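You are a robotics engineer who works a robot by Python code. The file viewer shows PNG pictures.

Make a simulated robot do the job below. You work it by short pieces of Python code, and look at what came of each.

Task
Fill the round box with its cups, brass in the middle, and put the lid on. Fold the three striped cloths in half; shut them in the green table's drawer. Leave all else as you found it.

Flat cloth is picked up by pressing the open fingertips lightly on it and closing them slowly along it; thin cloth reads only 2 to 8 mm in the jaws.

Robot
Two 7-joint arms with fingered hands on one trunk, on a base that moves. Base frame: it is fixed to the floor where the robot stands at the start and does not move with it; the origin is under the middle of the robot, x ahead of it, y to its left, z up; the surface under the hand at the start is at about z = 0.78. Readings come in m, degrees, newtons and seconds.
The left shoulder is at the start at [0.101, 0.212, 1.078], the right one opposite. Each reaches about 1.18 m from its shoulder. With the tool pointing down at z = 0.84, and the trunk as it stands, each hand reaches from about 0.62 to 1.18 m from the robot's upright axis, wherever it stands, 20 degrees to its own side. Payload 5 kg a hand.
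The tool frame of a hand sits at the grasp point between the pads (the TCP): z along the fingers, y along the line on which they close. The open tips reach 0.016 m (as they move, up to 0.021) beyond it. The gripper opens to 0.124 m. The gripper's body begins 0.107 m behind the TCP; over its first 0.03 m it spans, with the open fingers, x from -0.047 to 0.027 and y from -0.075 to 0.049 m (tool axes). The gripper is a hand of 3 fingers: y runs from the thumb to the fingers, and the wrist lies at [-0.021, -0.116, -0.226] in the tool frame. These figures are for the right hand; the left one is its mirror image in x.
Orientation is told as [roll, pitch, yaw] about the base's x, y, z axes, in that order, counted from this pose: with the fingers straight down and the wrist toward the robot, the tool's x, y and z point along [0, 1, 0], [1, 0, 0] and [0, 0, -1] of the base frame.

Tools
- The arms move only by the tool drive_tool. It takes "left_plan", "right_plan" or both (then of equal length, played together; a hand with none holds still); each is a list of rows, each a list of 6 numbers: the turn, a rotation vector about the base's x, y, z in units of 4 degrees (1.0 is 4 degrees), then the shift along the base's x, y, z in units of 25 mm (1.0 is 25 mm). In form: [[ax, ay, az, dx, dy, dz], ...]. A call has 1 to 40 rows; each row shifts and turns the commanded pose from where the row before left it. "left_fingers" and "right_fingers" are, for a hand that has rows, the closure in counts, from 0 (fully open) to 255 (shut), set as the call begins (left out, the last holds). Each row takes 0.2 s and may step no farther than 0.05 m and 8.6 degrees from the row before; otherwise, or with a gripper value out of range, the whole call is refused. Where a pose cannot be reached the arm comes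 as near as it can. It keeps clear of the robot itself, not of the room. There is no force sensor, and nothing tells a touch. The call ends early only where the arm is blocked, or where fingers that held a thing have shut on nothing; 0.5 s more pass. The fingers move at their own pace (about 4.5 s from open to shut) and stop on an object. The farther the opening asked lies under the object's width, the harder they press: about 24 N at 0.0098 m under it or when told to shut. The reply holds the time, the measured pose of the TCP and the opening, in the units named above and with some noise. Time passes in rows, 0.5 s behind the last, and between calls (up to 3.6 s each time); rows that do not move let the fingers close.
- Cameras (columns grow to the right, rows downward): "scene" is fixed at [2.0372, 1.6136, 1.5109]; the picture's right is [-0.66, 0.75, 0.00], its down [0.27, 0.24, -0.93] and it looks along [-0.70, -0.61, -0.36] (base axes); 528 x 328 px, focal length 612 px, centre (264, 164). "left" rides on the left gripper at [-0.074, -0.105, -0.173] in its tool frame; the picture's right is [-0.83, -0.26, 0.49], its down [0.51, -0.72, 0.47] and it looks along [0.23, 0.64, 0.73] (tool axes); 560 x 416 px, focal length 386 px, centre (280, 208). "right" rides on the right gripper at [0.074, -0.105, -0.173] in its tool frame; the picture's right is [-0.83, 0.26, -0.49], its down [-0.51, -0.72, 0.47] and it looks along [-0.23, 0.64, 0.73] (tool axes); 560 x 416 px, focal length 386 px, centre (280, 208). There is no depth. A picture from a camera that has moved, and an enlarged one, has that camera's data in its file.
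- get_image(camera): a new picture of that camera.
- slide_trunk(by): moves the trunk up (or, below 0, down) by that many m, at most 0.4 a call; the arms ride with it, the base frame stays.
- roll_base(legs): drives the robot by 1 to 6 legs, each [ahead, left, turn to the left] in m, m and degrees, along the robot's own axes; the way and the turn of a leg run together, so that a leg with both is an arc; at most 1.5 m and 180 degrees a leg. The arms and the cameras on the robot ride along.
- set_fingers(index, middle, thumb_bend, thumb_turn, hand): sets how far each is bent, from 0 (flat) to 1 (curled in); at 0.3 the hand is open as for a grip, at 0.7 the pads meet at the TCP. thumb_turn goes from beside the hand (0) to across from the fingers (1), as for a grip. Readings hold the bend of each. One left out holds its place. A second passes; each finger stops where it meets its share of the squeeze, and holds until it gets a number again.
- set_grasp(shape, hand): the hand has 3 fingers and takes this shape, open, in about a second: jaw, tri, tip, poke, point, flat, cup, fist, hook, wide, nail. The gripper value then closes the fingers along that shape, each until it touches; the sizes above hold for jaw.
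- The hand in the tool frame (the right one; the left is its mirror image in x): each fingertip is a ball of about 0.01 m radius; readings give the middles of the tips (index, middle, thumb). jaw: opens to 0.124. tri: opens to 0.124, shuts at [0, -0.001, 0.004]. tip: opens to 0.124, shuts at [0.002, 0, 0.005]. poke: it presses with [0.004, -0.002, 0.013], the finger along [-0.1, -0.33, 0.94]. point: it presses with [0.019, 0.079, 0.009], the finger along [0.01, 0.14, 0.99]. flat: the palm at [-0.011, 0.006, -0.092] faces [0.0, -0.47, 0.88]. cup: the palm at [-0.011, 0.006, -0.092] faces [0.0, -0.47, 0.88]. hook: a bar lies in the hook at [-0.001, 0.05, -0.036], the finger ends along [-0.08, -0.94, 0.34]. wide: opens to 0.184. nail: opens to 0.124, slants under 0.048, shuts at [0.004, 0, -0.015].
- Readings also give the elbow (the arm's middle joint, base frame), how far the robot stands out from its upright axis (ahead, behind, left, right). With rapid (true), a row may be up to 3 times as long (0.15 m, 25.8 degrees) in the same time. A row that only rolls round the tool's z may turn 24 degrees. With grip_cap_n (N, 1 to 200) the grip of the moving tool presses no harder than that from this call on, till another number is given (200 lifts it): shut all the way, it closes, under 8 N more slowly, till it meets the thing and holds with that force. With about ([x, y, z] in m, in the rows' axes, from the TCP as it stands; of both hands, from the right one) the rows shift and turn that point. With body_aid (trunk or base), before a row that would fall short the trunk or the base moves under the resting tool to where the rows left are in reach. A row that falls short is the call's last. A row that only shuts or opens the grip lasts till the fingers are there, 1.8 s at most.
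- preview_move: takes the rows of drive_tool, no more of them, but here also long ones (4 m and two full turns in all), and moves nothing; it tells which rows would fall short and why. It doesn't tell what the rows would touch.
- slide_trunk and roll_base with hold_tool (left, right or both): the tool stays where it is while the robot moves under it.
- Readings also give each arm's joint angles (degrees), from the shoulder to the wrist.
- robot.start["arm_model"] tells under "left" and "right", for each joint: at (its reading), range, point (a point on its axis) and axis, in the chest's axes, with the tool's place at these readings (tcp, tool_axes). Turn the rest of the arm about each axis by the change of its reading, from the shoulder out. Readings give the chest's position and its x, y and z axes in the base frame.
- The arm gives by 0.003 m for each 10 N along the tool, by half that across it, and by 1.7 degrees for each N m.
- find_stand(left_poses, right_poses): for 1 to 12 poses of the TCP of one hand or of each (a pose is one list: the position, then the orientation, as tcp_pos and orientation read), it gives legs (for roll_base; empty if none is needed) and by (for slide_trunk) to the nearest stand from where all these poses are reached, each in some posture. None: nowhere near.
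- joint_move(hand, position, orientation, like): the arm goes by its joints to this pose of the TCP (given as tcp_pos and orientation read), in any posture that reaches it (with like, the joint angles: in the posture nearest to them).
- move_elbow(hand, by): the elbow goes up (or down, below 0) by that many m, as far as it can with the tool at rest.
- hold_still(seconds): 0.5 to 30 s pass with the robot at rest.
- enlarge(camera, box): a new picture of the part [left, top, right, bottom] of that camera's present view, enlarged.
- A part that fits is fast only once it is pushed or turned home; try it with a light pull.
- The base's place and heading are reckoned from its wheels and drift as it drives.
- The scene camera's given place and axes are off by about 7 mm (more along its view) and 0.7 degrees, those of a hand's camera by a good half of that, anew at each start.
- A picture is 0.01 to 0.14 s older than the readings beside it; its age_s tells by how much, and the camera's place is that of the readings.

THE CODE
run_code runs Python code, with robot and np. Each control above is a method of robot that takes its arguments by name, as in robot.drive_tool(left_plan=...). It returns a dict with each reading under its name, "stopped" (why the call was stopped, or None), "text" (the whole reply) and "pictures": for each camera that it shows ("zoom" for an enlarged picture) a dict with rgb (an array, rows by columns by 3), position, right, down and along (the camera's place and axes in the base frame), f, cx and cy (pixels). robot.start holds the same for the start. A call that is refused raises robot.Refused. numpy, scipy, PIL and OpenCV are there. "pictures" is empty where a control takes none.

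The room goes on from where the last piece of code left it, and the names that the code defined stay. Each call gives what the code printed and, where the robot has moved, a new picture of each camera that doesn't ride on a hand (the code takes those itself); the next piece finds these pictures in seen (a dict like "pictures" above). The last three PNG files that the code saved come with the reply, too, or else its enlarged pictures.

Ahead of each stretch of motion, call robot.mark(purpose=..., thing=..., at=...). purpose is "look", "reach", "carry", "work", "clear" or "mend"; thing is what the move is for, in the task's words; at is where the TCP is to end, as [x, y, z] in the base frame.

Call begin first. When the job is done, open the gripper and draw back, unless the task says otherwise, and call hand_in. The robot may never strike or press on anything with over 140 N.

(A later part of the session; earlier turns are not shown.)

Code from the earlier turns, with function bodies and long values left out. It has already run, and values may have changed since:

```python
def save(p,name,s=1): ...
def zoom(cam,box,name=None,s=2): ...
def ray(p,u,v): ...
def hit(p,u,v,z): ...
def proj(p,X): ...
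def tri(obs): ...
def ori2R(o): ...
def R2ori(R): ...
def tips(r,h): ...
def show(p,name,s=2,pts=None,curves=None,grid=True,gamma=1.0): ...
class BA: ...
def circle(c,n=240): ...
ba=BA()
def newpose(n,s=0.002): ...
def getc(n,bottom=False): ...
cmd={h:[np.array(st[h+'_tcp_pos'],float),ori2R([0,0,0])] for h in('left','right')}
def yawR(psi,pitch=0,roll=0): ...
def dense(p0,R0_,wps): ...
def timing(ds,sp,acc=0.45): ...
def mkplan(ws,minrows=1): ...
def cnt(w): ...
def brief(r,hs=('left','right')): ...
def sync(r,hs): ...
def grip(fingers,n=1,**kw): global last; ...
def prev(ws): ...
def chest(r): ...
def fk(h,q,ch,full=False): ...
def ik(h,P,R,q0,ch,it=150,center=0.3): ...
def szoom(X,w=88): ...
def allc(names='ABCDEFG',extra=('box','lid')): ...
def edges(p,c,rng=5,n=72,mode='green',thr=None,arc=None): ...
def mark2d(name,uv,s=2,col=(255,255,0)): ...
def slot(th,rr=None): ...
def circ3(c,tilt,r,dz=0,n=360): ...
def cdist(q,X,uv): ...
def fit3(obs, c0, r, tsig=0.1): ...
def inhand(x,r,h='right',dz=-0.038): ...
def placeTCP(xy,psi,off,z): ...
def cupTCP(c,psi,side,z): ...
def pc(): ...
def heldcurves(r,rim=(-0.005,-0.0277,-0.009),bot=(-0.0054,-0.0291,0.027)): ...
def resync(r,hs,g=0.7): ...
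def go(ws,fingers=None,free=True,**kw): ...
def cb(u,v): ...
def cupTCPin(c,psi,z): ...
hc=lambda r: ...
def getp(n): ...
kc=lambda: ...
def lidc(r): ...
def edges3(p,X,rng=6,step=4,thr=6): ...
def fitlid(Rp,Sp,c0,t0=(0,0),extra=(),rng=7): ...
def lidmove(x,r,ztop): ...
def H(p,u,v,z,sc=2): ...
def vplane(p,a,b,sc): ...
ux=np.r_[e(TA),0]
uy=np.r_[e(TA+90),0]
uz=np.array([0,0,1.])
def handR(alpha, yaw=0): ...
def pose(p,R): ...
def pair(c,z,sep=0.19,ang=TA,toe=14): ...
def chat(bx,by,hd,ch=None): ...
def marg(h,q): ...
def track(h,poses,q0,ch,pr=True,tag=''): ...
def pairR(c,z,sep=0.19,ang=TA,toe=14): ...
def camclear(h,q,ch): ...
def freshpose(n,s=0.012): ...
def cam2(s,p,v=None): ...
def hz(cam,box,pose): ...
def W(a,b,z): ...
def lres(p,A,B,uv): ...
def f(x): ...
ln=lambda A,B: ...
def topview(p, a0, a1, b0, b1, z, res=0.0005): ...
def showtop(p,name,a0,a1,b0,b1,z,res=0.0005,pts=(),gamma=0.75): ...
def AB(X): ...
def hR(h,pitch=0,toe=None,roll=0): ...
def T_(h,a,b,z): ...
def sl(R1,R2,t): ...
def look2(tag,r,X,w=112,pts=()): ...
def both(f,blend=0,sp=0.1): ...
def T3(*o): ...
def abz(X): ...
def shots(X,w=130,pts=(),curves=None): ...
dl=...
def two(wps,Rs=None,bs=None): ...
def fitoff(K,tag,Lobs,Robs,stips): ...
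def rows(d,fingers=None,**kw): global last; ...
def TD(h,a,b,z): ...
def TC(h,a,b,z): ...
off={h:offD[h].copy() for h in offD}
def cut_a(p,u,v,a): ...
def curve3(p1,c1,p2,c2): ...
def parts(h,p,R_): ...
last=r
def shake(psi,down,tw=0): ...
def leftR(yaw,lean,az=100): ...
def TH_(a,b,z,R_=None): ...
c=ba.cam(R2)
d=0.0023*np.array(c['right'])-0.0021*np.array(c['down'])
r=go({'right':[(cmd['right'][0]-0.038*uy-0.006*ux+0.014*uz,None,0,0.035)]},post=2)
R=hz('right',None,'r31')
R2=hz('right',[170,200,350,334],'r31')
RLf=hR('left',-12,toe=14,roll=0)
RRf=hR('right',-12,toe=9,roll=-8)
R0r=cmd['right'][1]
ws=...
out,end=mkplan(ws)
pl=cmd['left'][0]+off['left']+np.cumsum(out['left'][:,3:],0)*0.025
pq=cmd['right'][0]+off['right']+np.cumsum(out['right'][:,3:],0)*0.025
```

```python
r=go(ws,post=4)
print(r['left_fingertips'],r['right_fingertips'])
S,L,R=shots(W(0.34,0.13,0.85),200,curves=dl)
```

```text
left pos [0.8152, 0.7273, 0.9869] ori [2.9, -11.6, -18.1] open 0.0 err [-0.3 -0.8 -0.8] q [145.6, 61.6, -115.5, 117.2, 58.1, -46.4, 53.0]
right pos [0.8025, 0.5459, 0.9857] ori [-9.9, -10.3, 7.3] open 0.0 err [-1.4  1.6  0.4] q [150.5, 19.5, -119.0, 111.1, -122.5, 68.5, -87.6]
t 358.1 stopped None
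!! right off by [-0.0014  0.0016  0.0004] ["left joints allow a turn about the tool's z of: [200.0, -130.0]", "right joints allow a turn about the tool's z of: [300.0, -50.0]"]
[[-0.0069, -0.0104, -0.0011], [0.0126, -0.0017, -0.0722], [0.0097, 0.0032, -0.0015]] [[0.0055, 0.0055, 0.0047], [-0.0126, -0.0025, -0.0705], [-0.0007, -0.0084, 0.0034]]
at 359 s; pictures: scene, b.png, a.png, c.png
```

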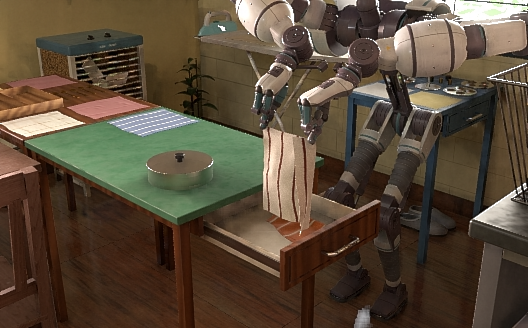

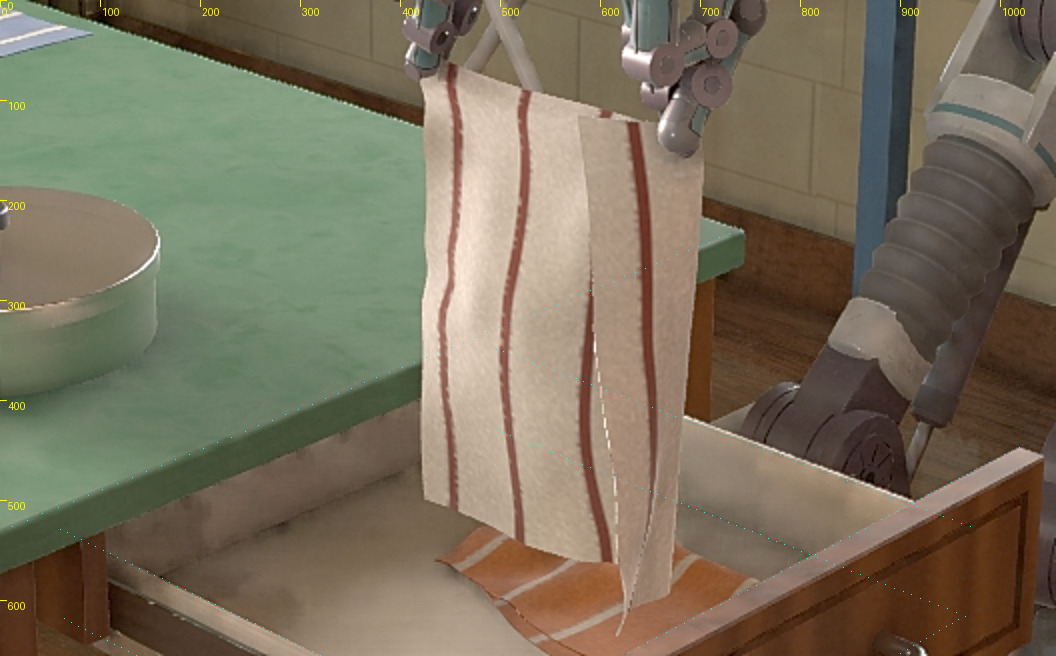

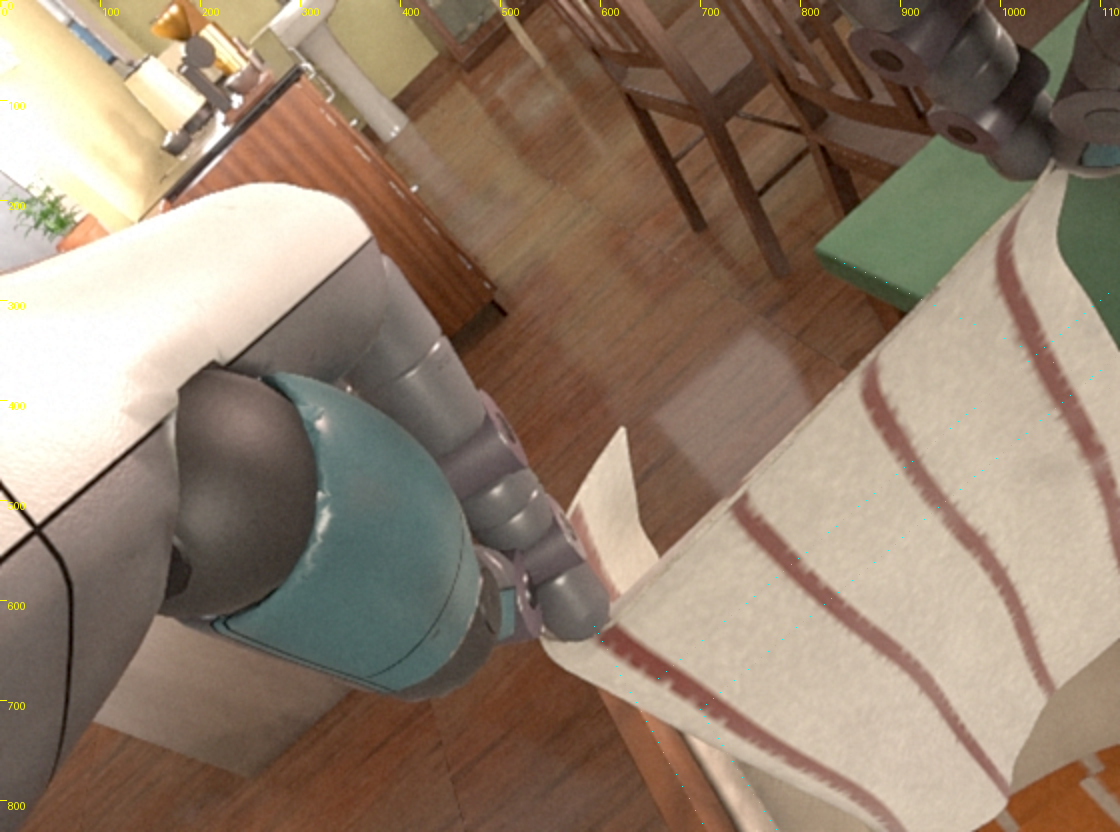

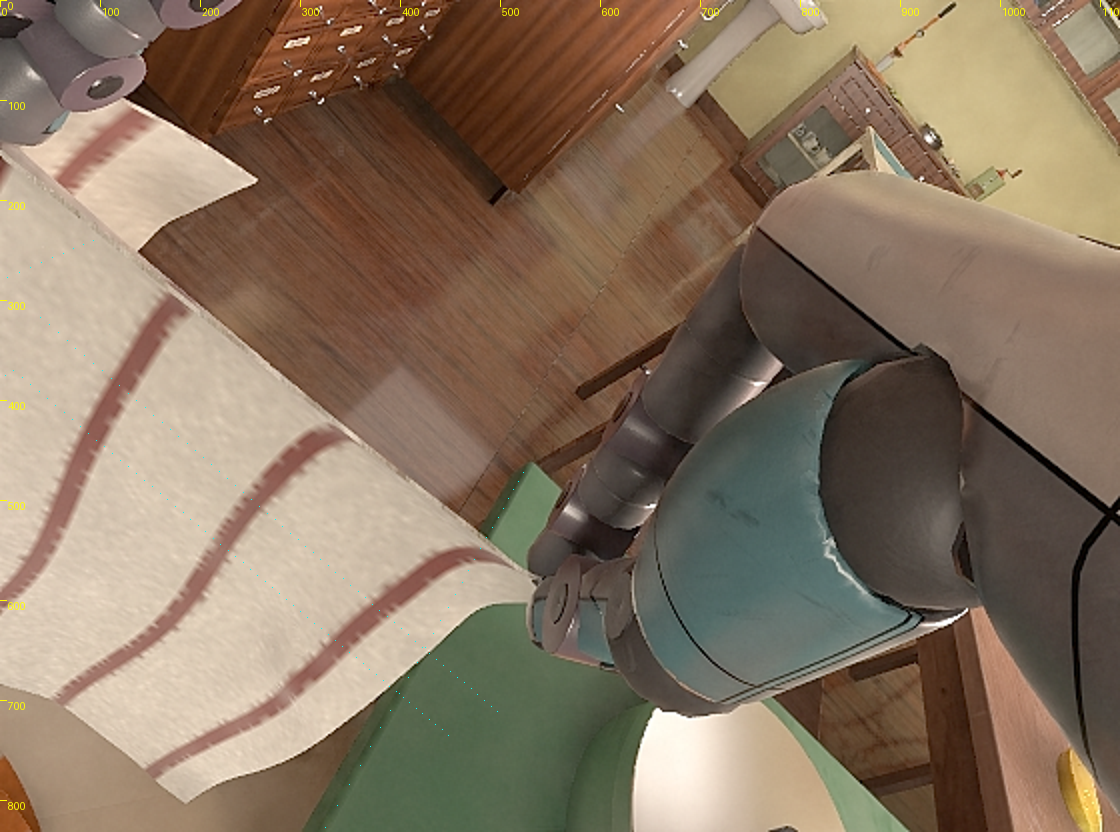

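```python
print(r['left_bend'],r['right_bend'])
for nm,ob in {'TL':[(S,578,117),(L,623,427),(R,257,181)],'BR':[(S,424,498),(R,186,802)],'b4':[(S,520,542),(L,1049,690),(R,62,700)],'b3':[(S,607,562),(L,1008,795)],'s2top':[(L,605,633),(R,0,175)],'s3top':[(S,606,112),(L,738,505),(R,178,300)]}.items():
    X,e=T3(*ob); print(nm,abz(X),e)
print([abz(t+off['left']) for t in tips(r,'left')],[abz(t+off['right']) for t in tips(r,'right')])
ch=chest(last)
ps=[(TD('left',0.335,0.222,0.985),leftR(45,14,130)),(TD('left',0.335,0.222,0.985),leftR(100,14,90)),(TD('left',0.45,0.218,0.93),leftR(100,12,90)),(TD('left',0.32,0.218,0.80),leftR(100,10,90)),(TD('left',0.44,0.215,0.68),leftR(100,5,90)),(TD('left',0.47,0.215,0.8),leftR(100,8,90)),(TD('left',0.335,0.215,0.68),leftR(100,5,90))]
_=track('left',ps,last['left_joint angles'],ch)
print(parts('left',*ps[1])); print(parts('left',*ps[-1])); print(parts('right',TD('right',0.335,0.035,0.68),RRf))
```

```text
[0.74, 1.0, 0.7, 1.0] [0.69, 1.0, 0.7, 1.0]
TL [0.3596 0.1763 0.9862] [1.4 1.6 2.7]
BR [0.3331 0.0429 0.7202] [0.1 0.1]
b4 [0.3359 0.1159 0.7198] [2.6 1.6 1.1]
b3 [0.3157 0.163  0.7164] [1.6 1.6]
s2top [0.3526 0.2282 0.9313] [0.7 0.7]
s3top [0.3211 0.1644 0.9749] [1.7 4.5 3.4]
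[array([0.323 , 0.217 , 0.9828]), array([0.3212, 0.2339, 1.0551]), array([0.3398, 0.2298, 0.9868])] [array([0.3389, 0.0473, 0.9809]), array([0.3186, 0.0384, 1.0554]), array([0.3262, 0.0389, 0.9807])]
   left [0.82 0.73 0.99] [125  55 -88 116  55 -89 106] e0.000 0 m26:j6 elbow [0.44 1.08 1.18]
   left [0.82 0.73 0.99] [ 135   41  -99   93   88 -109  146] e0.000 0 m5:j6 elbow [0.51 0.99 1.24]
   left [0.93 0.72 0.93] [ 131   29 -103   70   84 -103  135] e0.000 0 m11:j6 elbow [0.57 0.91 1.22]
   left [0.8  0.73 0.8 ] [ 123   39 -106   95   78 -100  152] e0.000 0 m15:j6 elbow [0.53 0.98 1.16]
   left [0.92 0.71 0.68] [ 112   23 -104   63   69  -95  140] e0.000 0 m20:j6 elbow [0.58 0.86 1.07]
   left [0.95 0.71 0.8 ] [ 119   24 -100   62   73 -100  135] e0.000 0 m14:j6 elbow [0.58 0.87 1.13]
   left [0.82 0.72 0.68] [ 110   34 -102   86   66 -100  152] e0.000 0 m15:j6 elbow [0.54 0.94 1.07]
{'cam': array([0.426, 0.176, 1.175]), 'wrist': array([0.334, 0.162, 1.233]), 'thenar_out': array([0.309, 0.19 , 1.127]), 'knuck_out': array([0.292, 0.276, 1.064])}
{'cam': array([0.426, 0.14 , 0.86 ]), 'wrist': array([0.334, 0.117, 0.915]), 'thenar_out': array([0.309, 0.161, 0.815]), 'knuck_out': array([0.292, 0.256, 0.767])}
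{'cam': array([0.186, 0.111, 0.816]), 'wrist': array([0.179, 0.024, 0.881]), 'thenar_out': array([0.256, 0.006, 0.801]), 'knuck_out': array([0.361, 0.019, 0.781])}
at 359 s; pictures: none, as the robot has not moved
```

```python
RLg=leftR(114,13,90); RRg=hR('right',-12,toe=9,roll=-10)
ws={'left':[(TD('left',0.37,0.218,0.985),leftR(50,13,125),0.0,0.2),(TD('left',0.42,0.220,0.98),RLg,0,0.2)],
    'right':[(TD('right',0.37,0.039,0.985),sl(RRf,RRg,0.5),0.0,0.2),(TD('right',0.42,0.029,0.981),RRg,0,0.2)]}
for i in range(2): print(parts('left',*ws['left'][i][:2]),'\n   ',parts('right',*ws['right'][i][:2]))
pr=prev(ws)
if 'every row is in reach' in pr['text']:
    robot.mark(purpose='mend',thing='cream striped cloth (open its turned-back strip)',at=list(ws['left'][1][0]))
    r=go(ws,post=4)
    print(r['left_fingertips'],r['right_fingertips'])
    S,L,R=shots(W(0.42,0.13,0.85),200,curves=dl)
```

```text
{'cam': array([0.335, 0.124, 1.176]), 'wrist': array([0.25 , 0.184, 1.207]), 'thenar_out': array([0.287, 0.219, 1.107]), 'knuck_out': array([0.356, 0.288, 1.062])} 
    {'cam': array([0.221, 0.118, 1.12 ]), 'wrist': array([0.214, 0.032, 1.187]), 'thenar_out': array([0.291, 0.012, 1.107]), 'knuck_out': array([0.396, 0.024, 1.086])}
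{'cam': array([0.53 , 0.195, 1.163]), 'wrist': array([0.448, 0.159, 1.226]), 'thenar_out': array([0.411, 0.181, 1.122]), 'knuck_out': array([0.37 , 0.261, 1.063])} 
    {'cam': array([0.271, 0.11 , 1.114]), 'wrist': array([0.264, 0.025, 1.183]), 'thenar_out': array([0.341, 0.004, 1.103]), 'knuck_out': array([0.446, 0.016, 1.082])}
every row is in reach
left fingertips at the last pose, as now bent (base frame): [[0.911, 0.715, 0.986], [0.89, 0.732, 1.055], [0.89, 0.721, 0.984]]
right fingertips at the last pose, as now bent (base frame): [[0.895, 0.531, 0.976], [0.873, 0.526, 1.051], [0.882, 0.524, 0.977]]
left pos [0.9005, 0.7212, 0.9833] ori [5.2, 11.8, 110.9] open 0.0 err [0.3 0.4 0.6] q [139.6, 27.8, -113.5, 69.7, 100.3, -105.4, 145.7]
right pos [0.8888, 0.5258, 0.9814] ori [-12.0, -10.1, 7.4] open 0.0 err [ 0.8 -2.1  0.1] q [147.6, 18.4, -120.3, 98.9, -121.4, 63.3, -97.2]
t 364.5 stopped None
!! right off by [ 0.0008 -0.0021  0.0001] ["left joints allow a turn about the tool's z of: [290.0, -40.0]", "right joints allow a turn about the tool's z of: [70.0, -50.0]"]
[[-0.0067, -0.0112, -0.001], [0.0126, -0.0017, -0.0722], [0.0089, 0.0024, -0.0006]] [[0.0055, 0.0055, 0.0047], [-0.0126, -0.0025, -0.0705], [-0.0007, -0.0084, 0.0034]]
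at 366 s; pictures: scene, b.png, a.png, c.png
```

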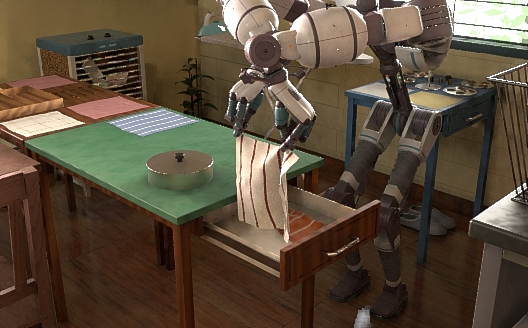

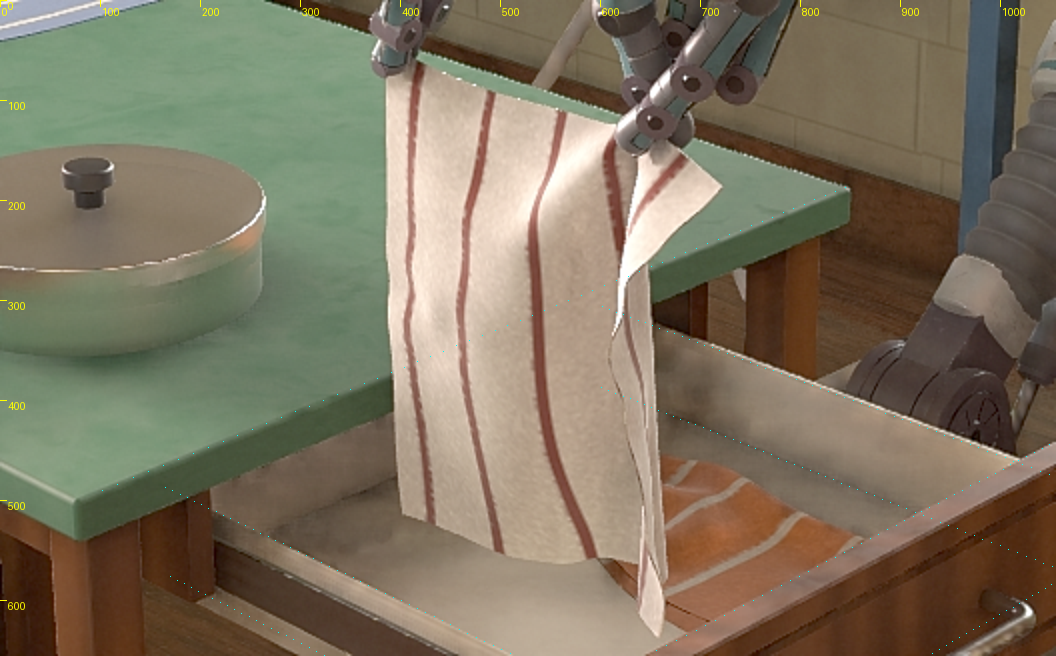

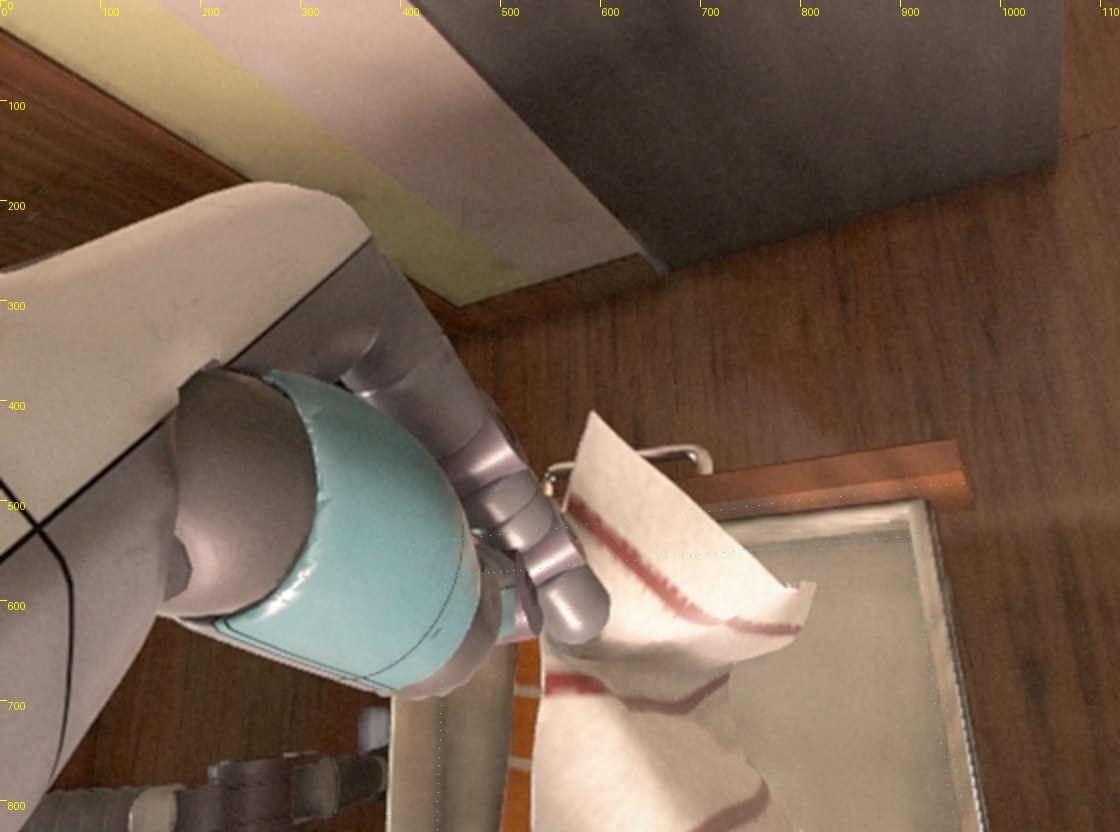

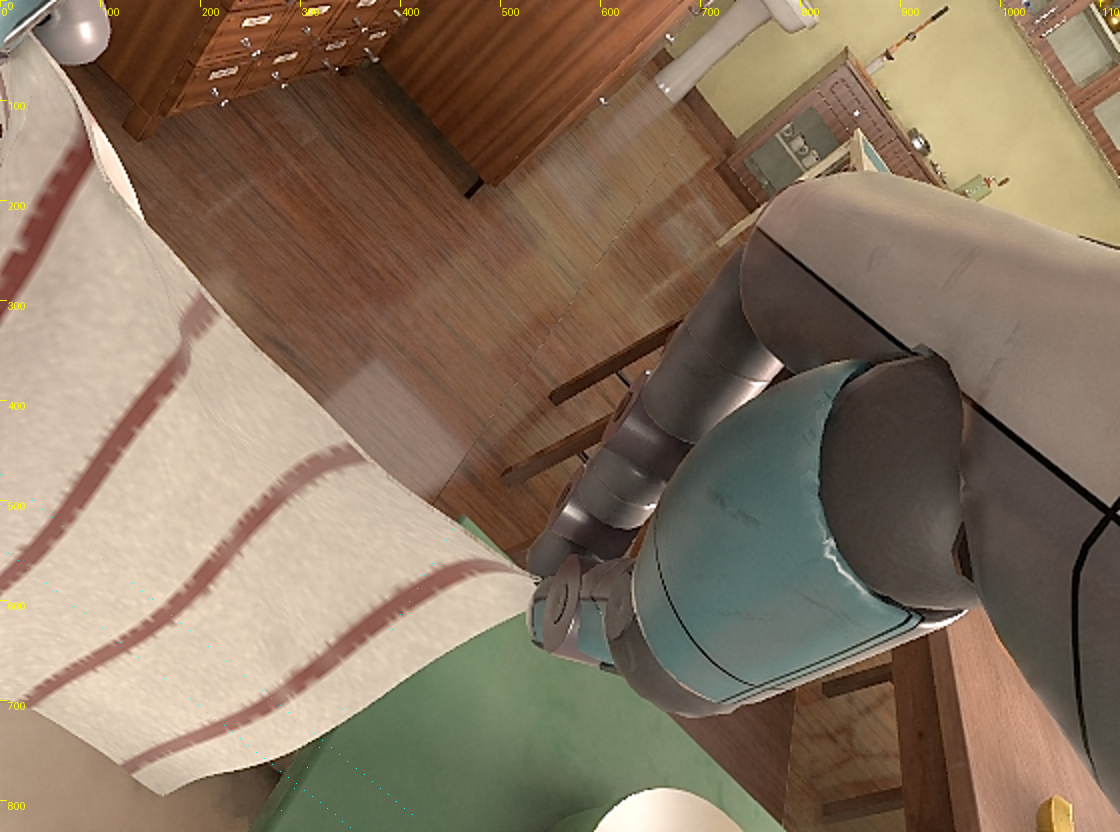

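```python
for nm,ob in {'TL':[(S,722,186),(L,592,410)],'BL':[(S,658,637),(L,812,582)],'BR':[(S,402,513),(R,163,796)],'b5':[(S,432,522),(R,128,769)],'b4':[(S,500,552),(R,25,705)],'b3':[(S,592,558),(L,767,790)]}.items():
    X,e=T3(*ob); print(nm,abz(X),e)
print('b2',abz(H(L,728,677,0.716)),'b1',abz(H(L,800,628,0.716)))
print([abz(t+off['left']) for t in tips(r,'left')],[abz(t+off['right']) for t in tips(r,'right')])
S2=szoom(W(0.42,0.13,0.985),100); show(ba.cam(S2),'b.png',gamma=0.65,pts=list(tips(r,'left')+off['left'])+list(tips(r,'right')+off['right']))
```

```text
TL [0.4325 0.2694 0.9721] [1.3 1.3]
BL [0.4384 0.2404 0.723 ] [3. 3.]
BR [0.4195 0.0284 0.7107] [0.4 0.4]
b5 [0.4183 0.0497 0.7126] [1.4 1.4]
b4 [0.4153 0.1006 0.7111] [0.3 0.3]
b3 [0.3934 0.14   0.7125] [6.1 6.1]
b2 [0.3824 0.1936 0.716 ] b1 [0.4253 0.2188 0.716 ]
[array([0.431 , 0.2133, 0.9833]), array([0.4093, 0.23  , 1.0524]), array([0.4112, 0.2192, 0.9815])] [array([0.4264, 0.0325, 0.9764]), array([0.4057, 0.0263, 1.0511]), array([0.4136, 0.0241, 0.9765])]
at 366 s; pictures: b.png
```

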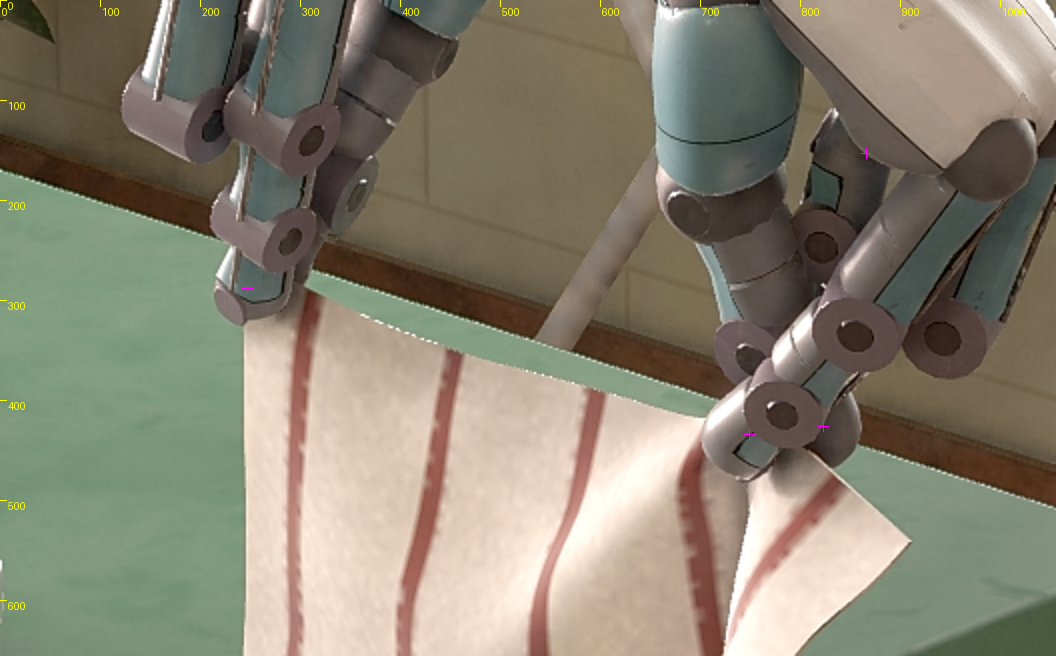

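```python
RLh=leftR(112,9,90); RRh=hR('right',-12,toe=9,roll=-13)
ws={'left':[(TD('left',0.448,0.212,0.945),None,0.012,0.08),(TD('left',0.445,0.211,0.916),None,0.012,0.07),(TD('left',0.305,0.211,0.79),RLh,0,0.07)],
    'right':[(TD('right',0.448,0.021,0.946),None,0.012,0.08),(TD('right',0.445,0.020,0.917),None,0.012,0.07),(TD('right',0.305,0.022,0.791),RRh,0,0.07)]}
RLi=leftR(110,4,90); RRi=hR('right',-24,toe=9,roll=-16)
pr=prev({'left':ws['left']+[(TD('left',0.44,0.211,0.68),RLi)],'right':ws['right']+[(TD('right',0.44,0.022,0.68),RRi)]})
print(parts('right',TD('right',0.44,0.022,0.68),RRi),parts('left',TD('left',0.44,0.211,0.68),RLi))
if 'every row is in reach' in pr['text']:
    robot.mark(purpose='work',thing='cream striped cloth (lay its lower half in the drawer and fold the upper half over)',at=list(TD('right',0.44,0.022,0.68)))
    r=go(ws,post=1)
    S,L,R=shots(W(0.37,0.13,0.72),130,curves=dl)
```

```text
every row is in reach
left fingertips at the last pose, as now bent (base frame): [[0.93, 0.702, 0.685], [0.908, 0.71, 0.755], [0.91, 0.711, 0.684]]
right fingertips at the last pose, as now bent (base frame): [[0.914, 0.524, 0.676], [0.878, 0.527, 0.746], [0.901, 0.516, 0.675]]
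{'cam': array([0.264, 0.107, 0.771]), 'wrist': array([0.246, 0.029, 0.846]), 'thenar_out': array([0.338, 0.005, 0.786]), 'knuck_out': array([0.445, 0.021, 0.785])} {'cam': array([0.545, 0.15 , 0.858]), 'wrist': array([0.46 , 0.111, 0.914]), 'thenar_out': array([0.426, 0.151, 0.814]), 'knuck_out': array([0.392, 0.242, 0.768])}
left pos [0.7848, 0.7187, 0.7927] ori [3.6, 8.4, 108.7] open 0.0 err [-0.  -0.3 -0. ] q [132.5, 34.1, -120.7, 92.7, 93.0, -93.3, 163.1]
right pos [0.7726, 0.5284, 0.7907] ori [-15.0, -9.5, 7.9] open 0.0 err [-0.2  0.2 -0.6] q [136.3, 14.7, -127.7, 111.3, -139.4, 72.8, -76.1]
t 370.2 stopped None
at 372 s; pictures: scene, b.png, a.png, c.png
```

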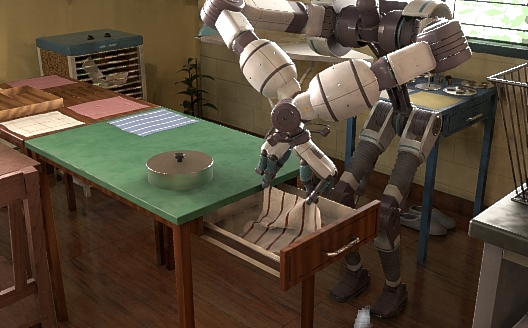

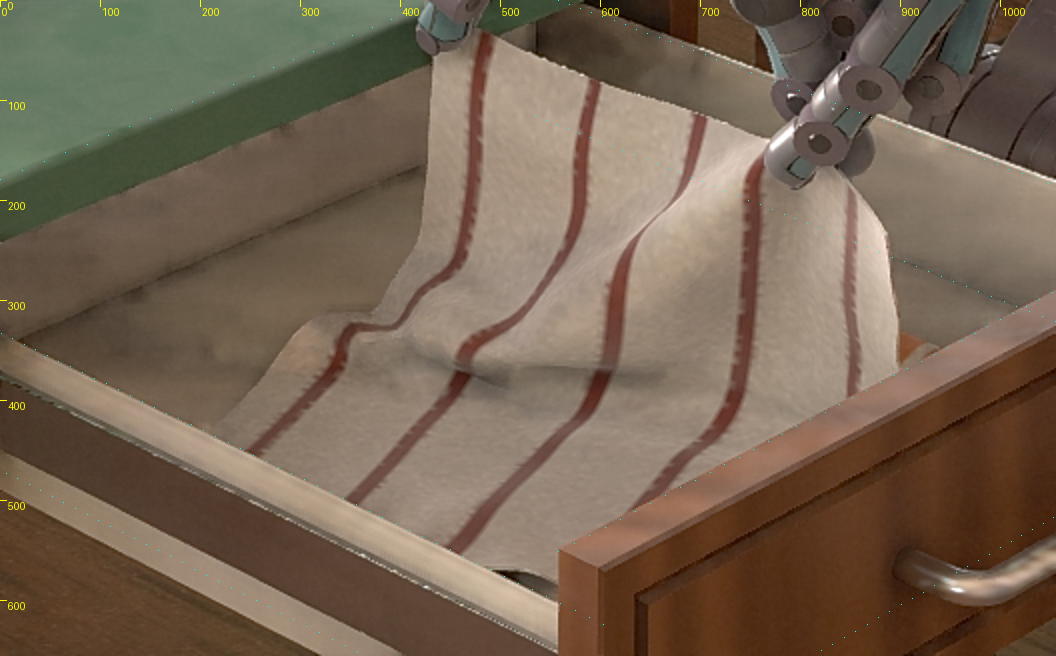

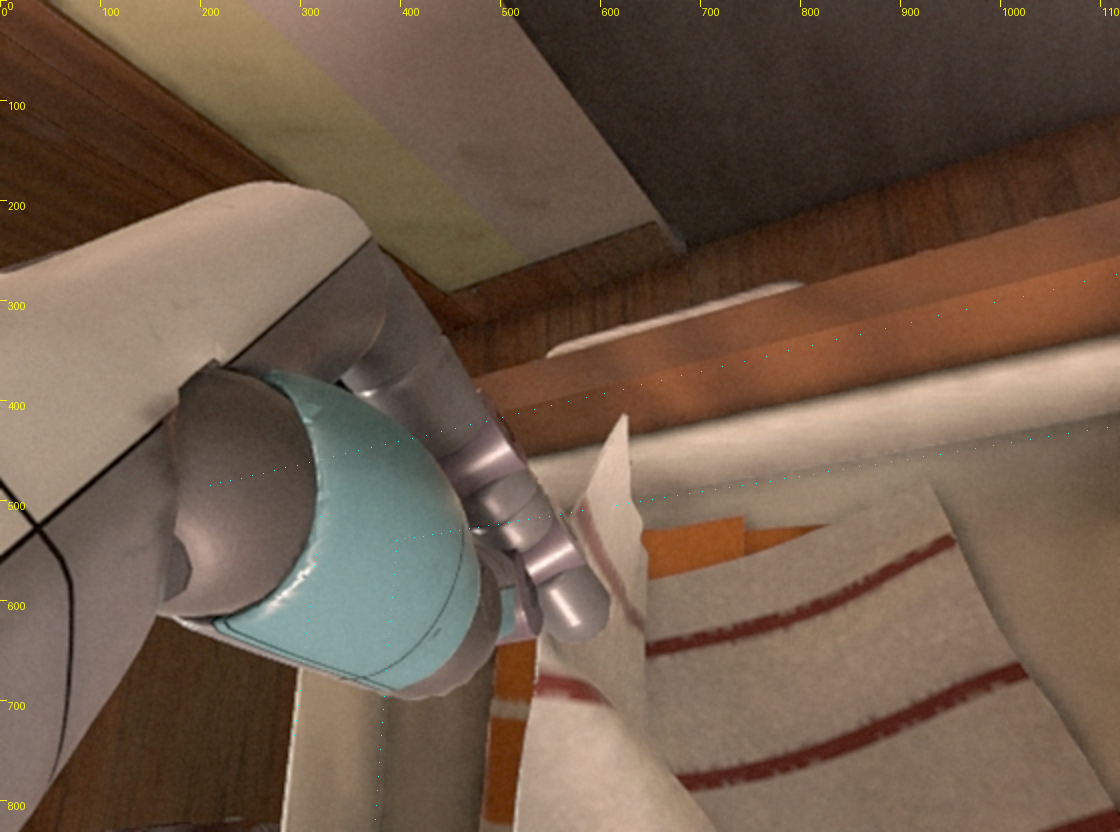

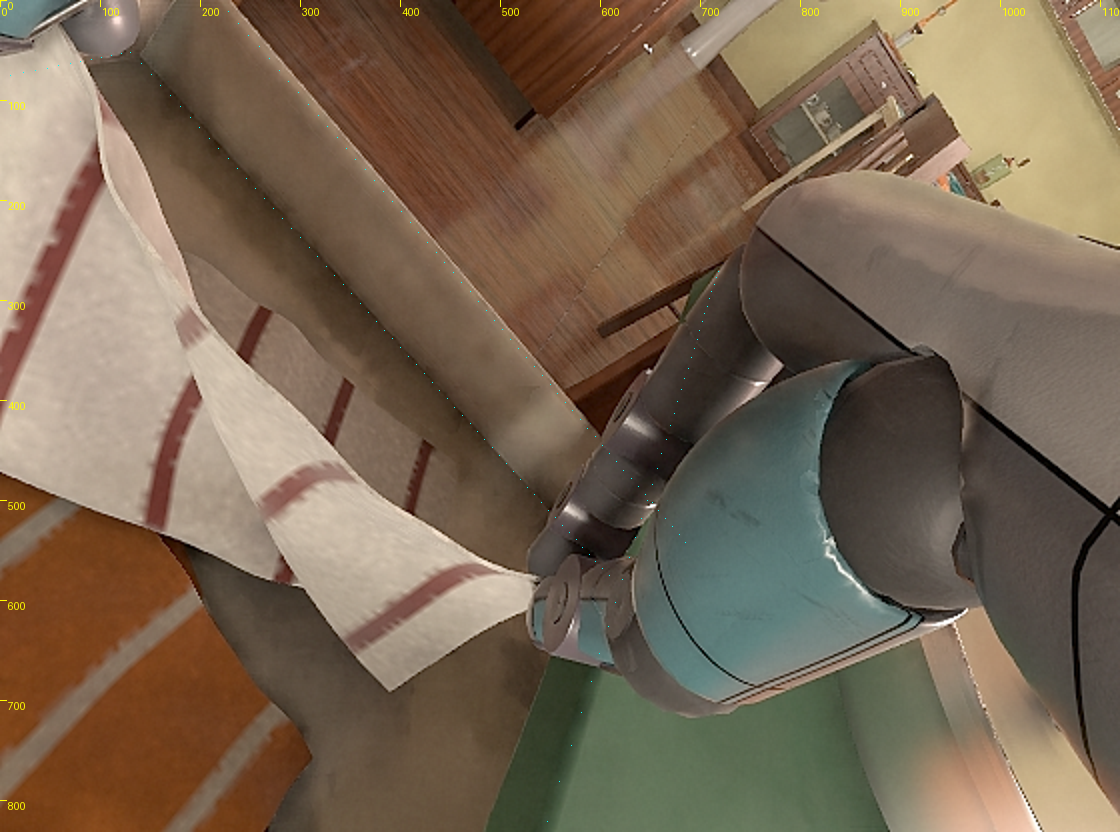

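```python
for nm,(p,u,v) in {'BL':(L,928,480),'s1':(L,955,540),'s2':(L,1022,670),'R a':(R,268,310),'R b':(R,350,382),'R c':(R,430,443),'S s5':(S,255,455),'S s4':(S,352,503),'S s3':(S,455,552)}.items():
    print(nm,abz(H(p,u,v,0.655)))
showtop(S,'b.png',0.2,0.5,-0.04,0.29,0.655)
showtop(L,'a.png',0.2,0.5,-0.04,0.29,0.655)
showtop(R,'c.png',0.2,0.5,-0.04,0.29,0.655)
```

```text
BL [0.396  0.2626 0.655 ]
s1 [0.4009 0.2386 0.655 ]
s2 [0.413  0.1922 0.655 ]
R a [0.4313 0.1414 0.655 ]
R b [0.4378 0.0929 0.655 ]
R c [0.4495 0.0436 0.655 ]
S s5 [0.4188 0.0402 0.655 ]
S s4 [0.4194 0.0906 0.655 ]
S s3 [0.419  0.1412 0.655 ]
at 372 s; pictures: b.png, a.png, c.png
```

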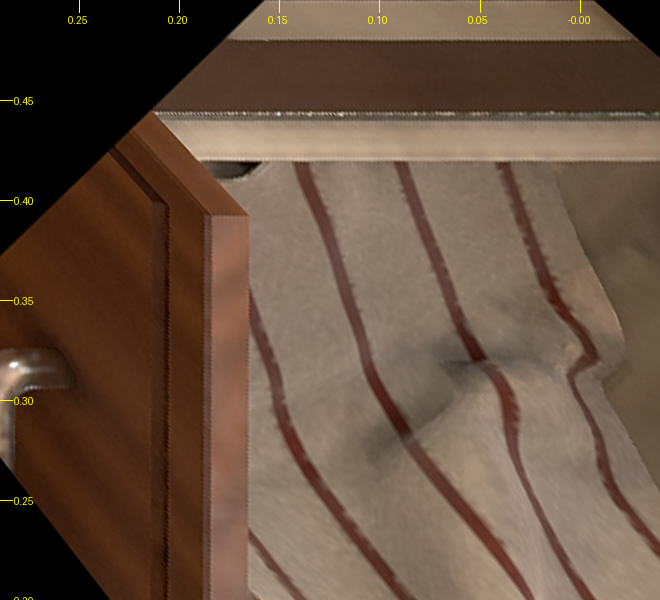

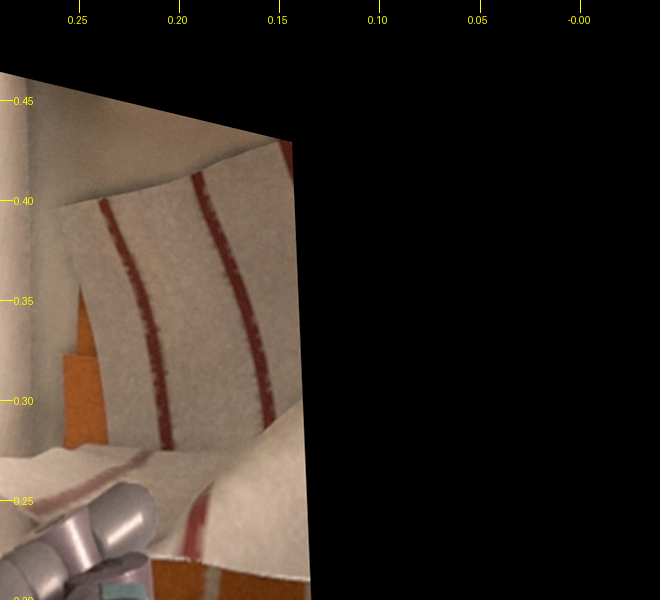

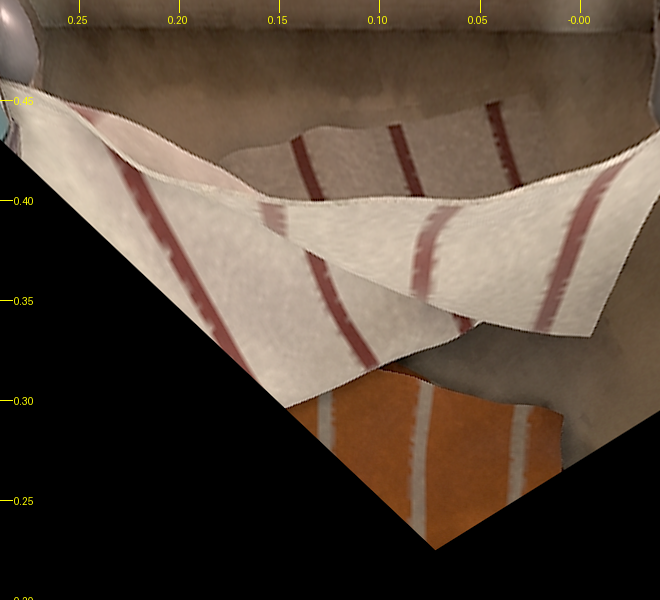

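```python
RLi=leftR(119,4,90); RRi=hR('right',-24,toe=4,roll=-16)
ws={'left':[(TD('left',0.338,0.212,0.76),sl(RLh,RLi,0.4),0.015,0.07),(TD('left',0.373,0.211,0.71),sl(RLh,RLi,0.8),0.012,0.07),(TD('left',0.391,0.208,0.677),RLi,0,0.05)],
    'right':[(TD('right',0.368,0.029,0.765),sl(RRh,RRi,0.5),0.015,0.07),(TD('right',0.418,0.029,0.715),RRi,0.012,0.07),(TD('right',0.441,0.023,0.68),RRi,0,0.05)]}
for i in range(3): print(parts('right',*ws['right'][i][:2]), np.linalg.norm(ws['left'][i][0]+off['left']-ws['right'][i][0]-off['right']))
pr=prev(ws)
if 'every row is in reach' in pr['text']:
    r=go(ws,post=1)
    S,L,R=shots(W(0.38,0.13,0.69),120,curves=dl)
```

```text
{'cam': array([0.207, 0.121, 0.875]), 'wrist': array([0.191, 0.04 , 0.948]), 'thenar_out': array([0.275, 0.013, 0.879]), 'knuck_out': array([0.382, 0.022, 0.869])} 0.18551010754134123
{'cam': array([0.247, 0.124, 0.806]), 'wrist': array([0.222, 0.045, 0.877]), 'thenar_out': array([0.313, 0.016, 0.818]), 'knuck_out': array([0.42 , 0.024, 0.82 ])} 0.18754732736032256
{'cam': array([0.27 , 0.118, 0.771]), 'wrist': array([0.245, 0.039, 0.842]), 'thenar_out': array([0.336, 0.01 , 0.783]), 'knuck_out': array([0.443, 0.018, 0.785])} 0.19166115934116643
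every row is in reach
left fingertips at the last pose, as now bent (base frame): [[0.881, 0.704, 0.681], [0.86, 0.708, 0.752], [0.861, 0.71, 0.681]]
right fingertips at the last pose, as now bent (base frame): [[0.916, 0.525, 0.677], [0.878, 0.528, 0.745], [0.902, 0.518, 0.675]]
left pos [0.8698, 0.7105, 0.6796] ori [1.7, 3.6, 115.3] open 0.0 err [-0.7 -0.1 -0.1] q [119.9, 20.6, -121.6, 65.0, 91.9, -91.7, 159.5]
right pos [0.9089, 0.521, 0.6803] ori [-18.9, -21.9, 7.6] open 0.0 err [ 0.3  0.4 -0. ] q [118.9, 11.0, -127.4, 86.8, -160.3, 70.4, -76.4]
t 375.1 stopped None
at 375 s; pictures: scene, b.png, a.png, c.png
```

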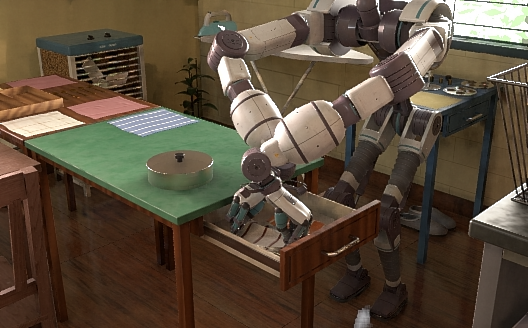

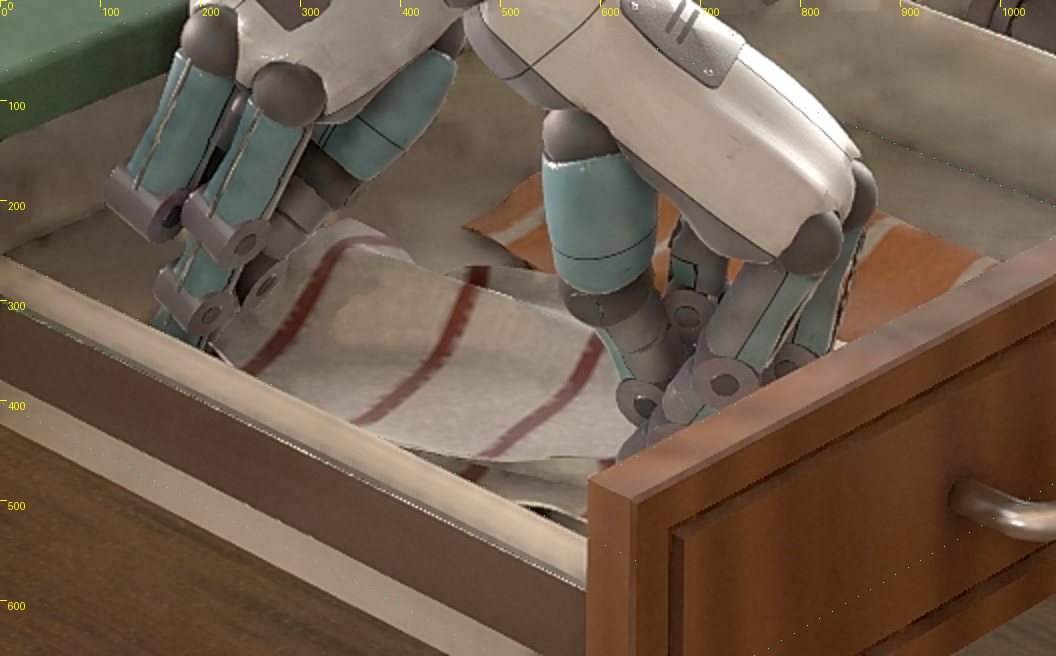

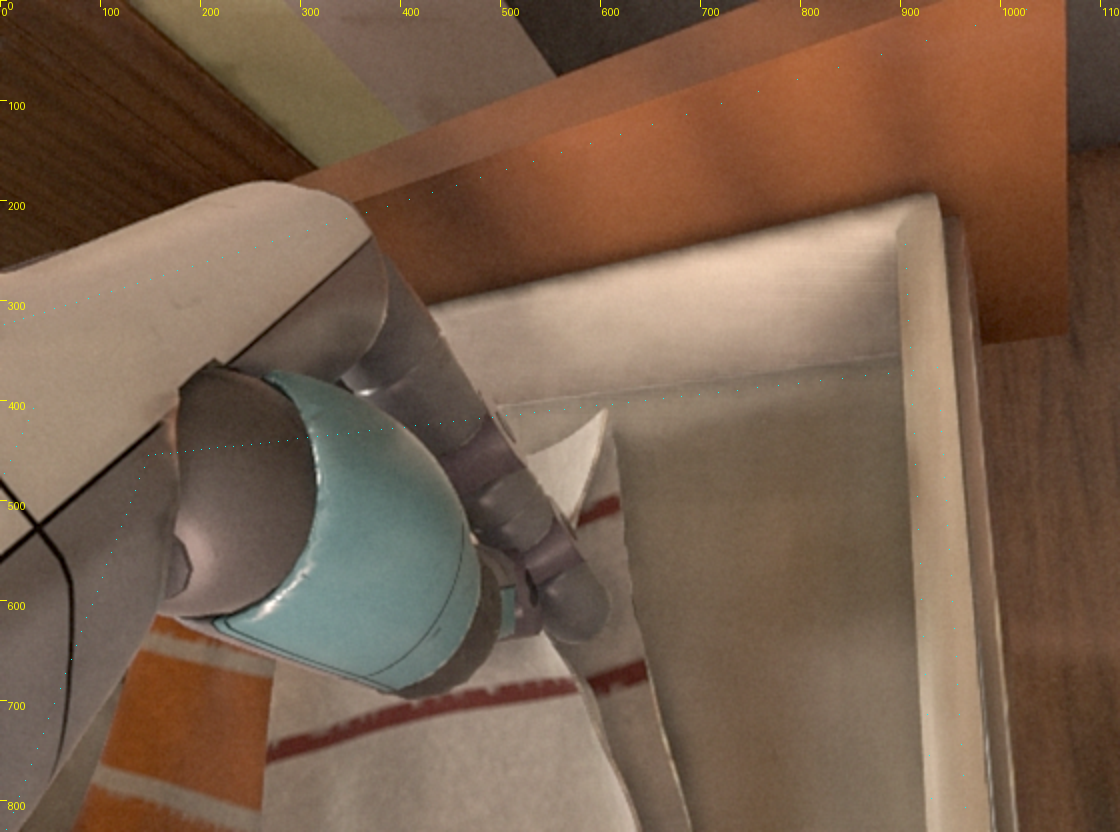

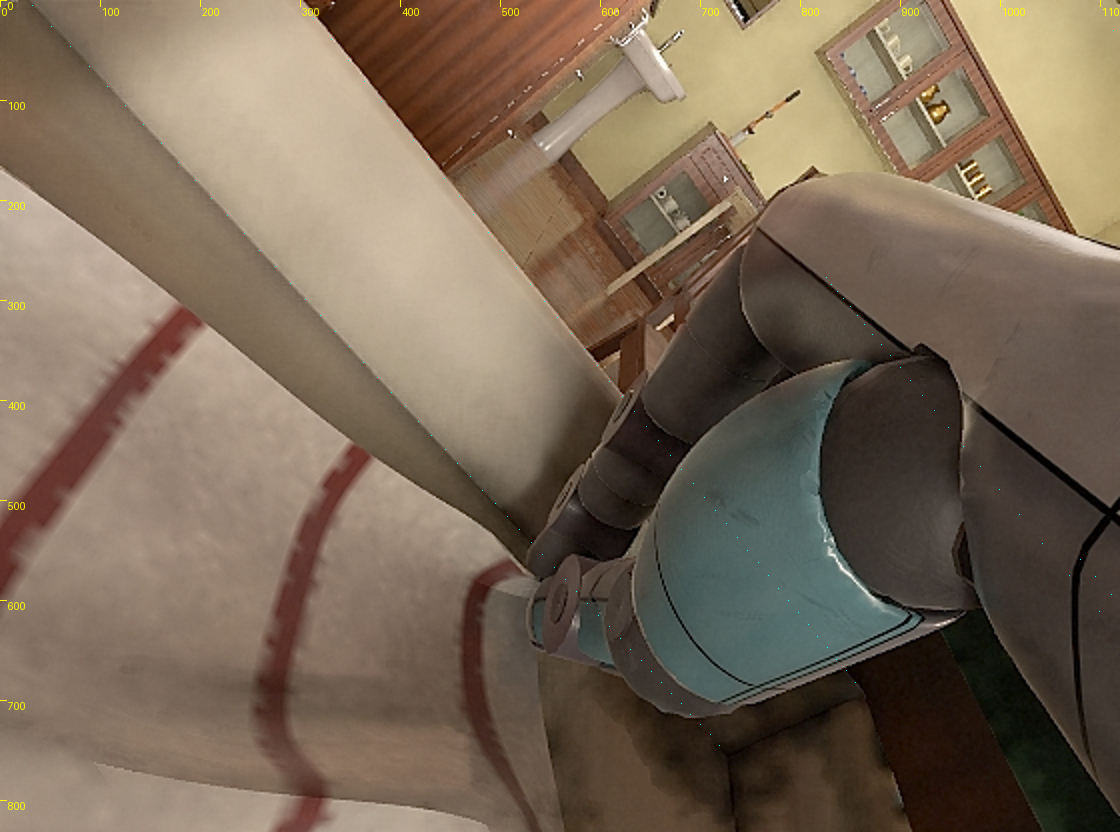

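```python
robot.mark(purpose='clear',thing='cream striped cloth (let go)',at=list(TD('right',0.27,0.02,0.87)))
r=grip({'right':cnt(0.012)})
RRs=hR('right',-0.8,toe=10)
ws={'right':[(TD('right',0.432,0.032,0.715),None,0.015,0.08),(TD('right',0.37,0.035,0.81),sl(RRi,RRs,0.3),0.03,0.15),(TD('right',0.27,-0.02,0.87),RRs,0,0.18)]}
print([parts('right',*w[:2]) for w in ws['right'][1:]],parts('left',*cmd['left']))
r=go(ws,post=1)
S,L,R=shots(W(0.38,0.13,0.69),120,curves=dl)
```

```text
right pos [0.9089, 0.5209, 0.6802] ori [-18.8, -22.0, 7.5] open 0.014 err [ 0.1  0.  -0.1] q [118.9, 11.0, -127.4, 86.8, -160.3, 70.4, -76.3]
t 376.3 stopped None
 tips [[0.0021, 0.0161, 0.0052], [-0.013, -0.003, -0.0573], [0.0006, -0.0174, 0.0027]]
[{'cam': array([0.211, 0.12 , 0.928]), 'wrist': array([0.195, 0.035, 0.996]), 'thenar_out': array([0.279, 0.012, 0.924]), 'knuck_out': array([0.385, 0.022, 0.913])}, {'cam': array([0.151, 0.035, 1.041]), 'wrist': array([ 0.156, -0.061,  1.094]), 'thenar_out': array([ 0.216, -0.067,  0.999]), 'knuck_out': array([ 0.315, -0.05 ,  0.961])}] {'cam': array([0.506, 0.164, 0.853]), 'wrist': array([0.428, 0.112, 0.91 ]), 'thenar_out': array([0.387, 0.147, 0.812]), 'knuck_out': array([0.339, 0.231, 0.766])}
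right pos [0.7351, 0.4887, 0.8705] ori [-0.1, -1.0, 6.6] open 0.0136 err [-0.2  0.2  0.2] q [144.3, 29.3, -124.6, 120.0, -127.8, 59.3, -80.9]
t 379.9 stopped None
at 380 s; pictures: scene, b.png, a.png, c.png
```

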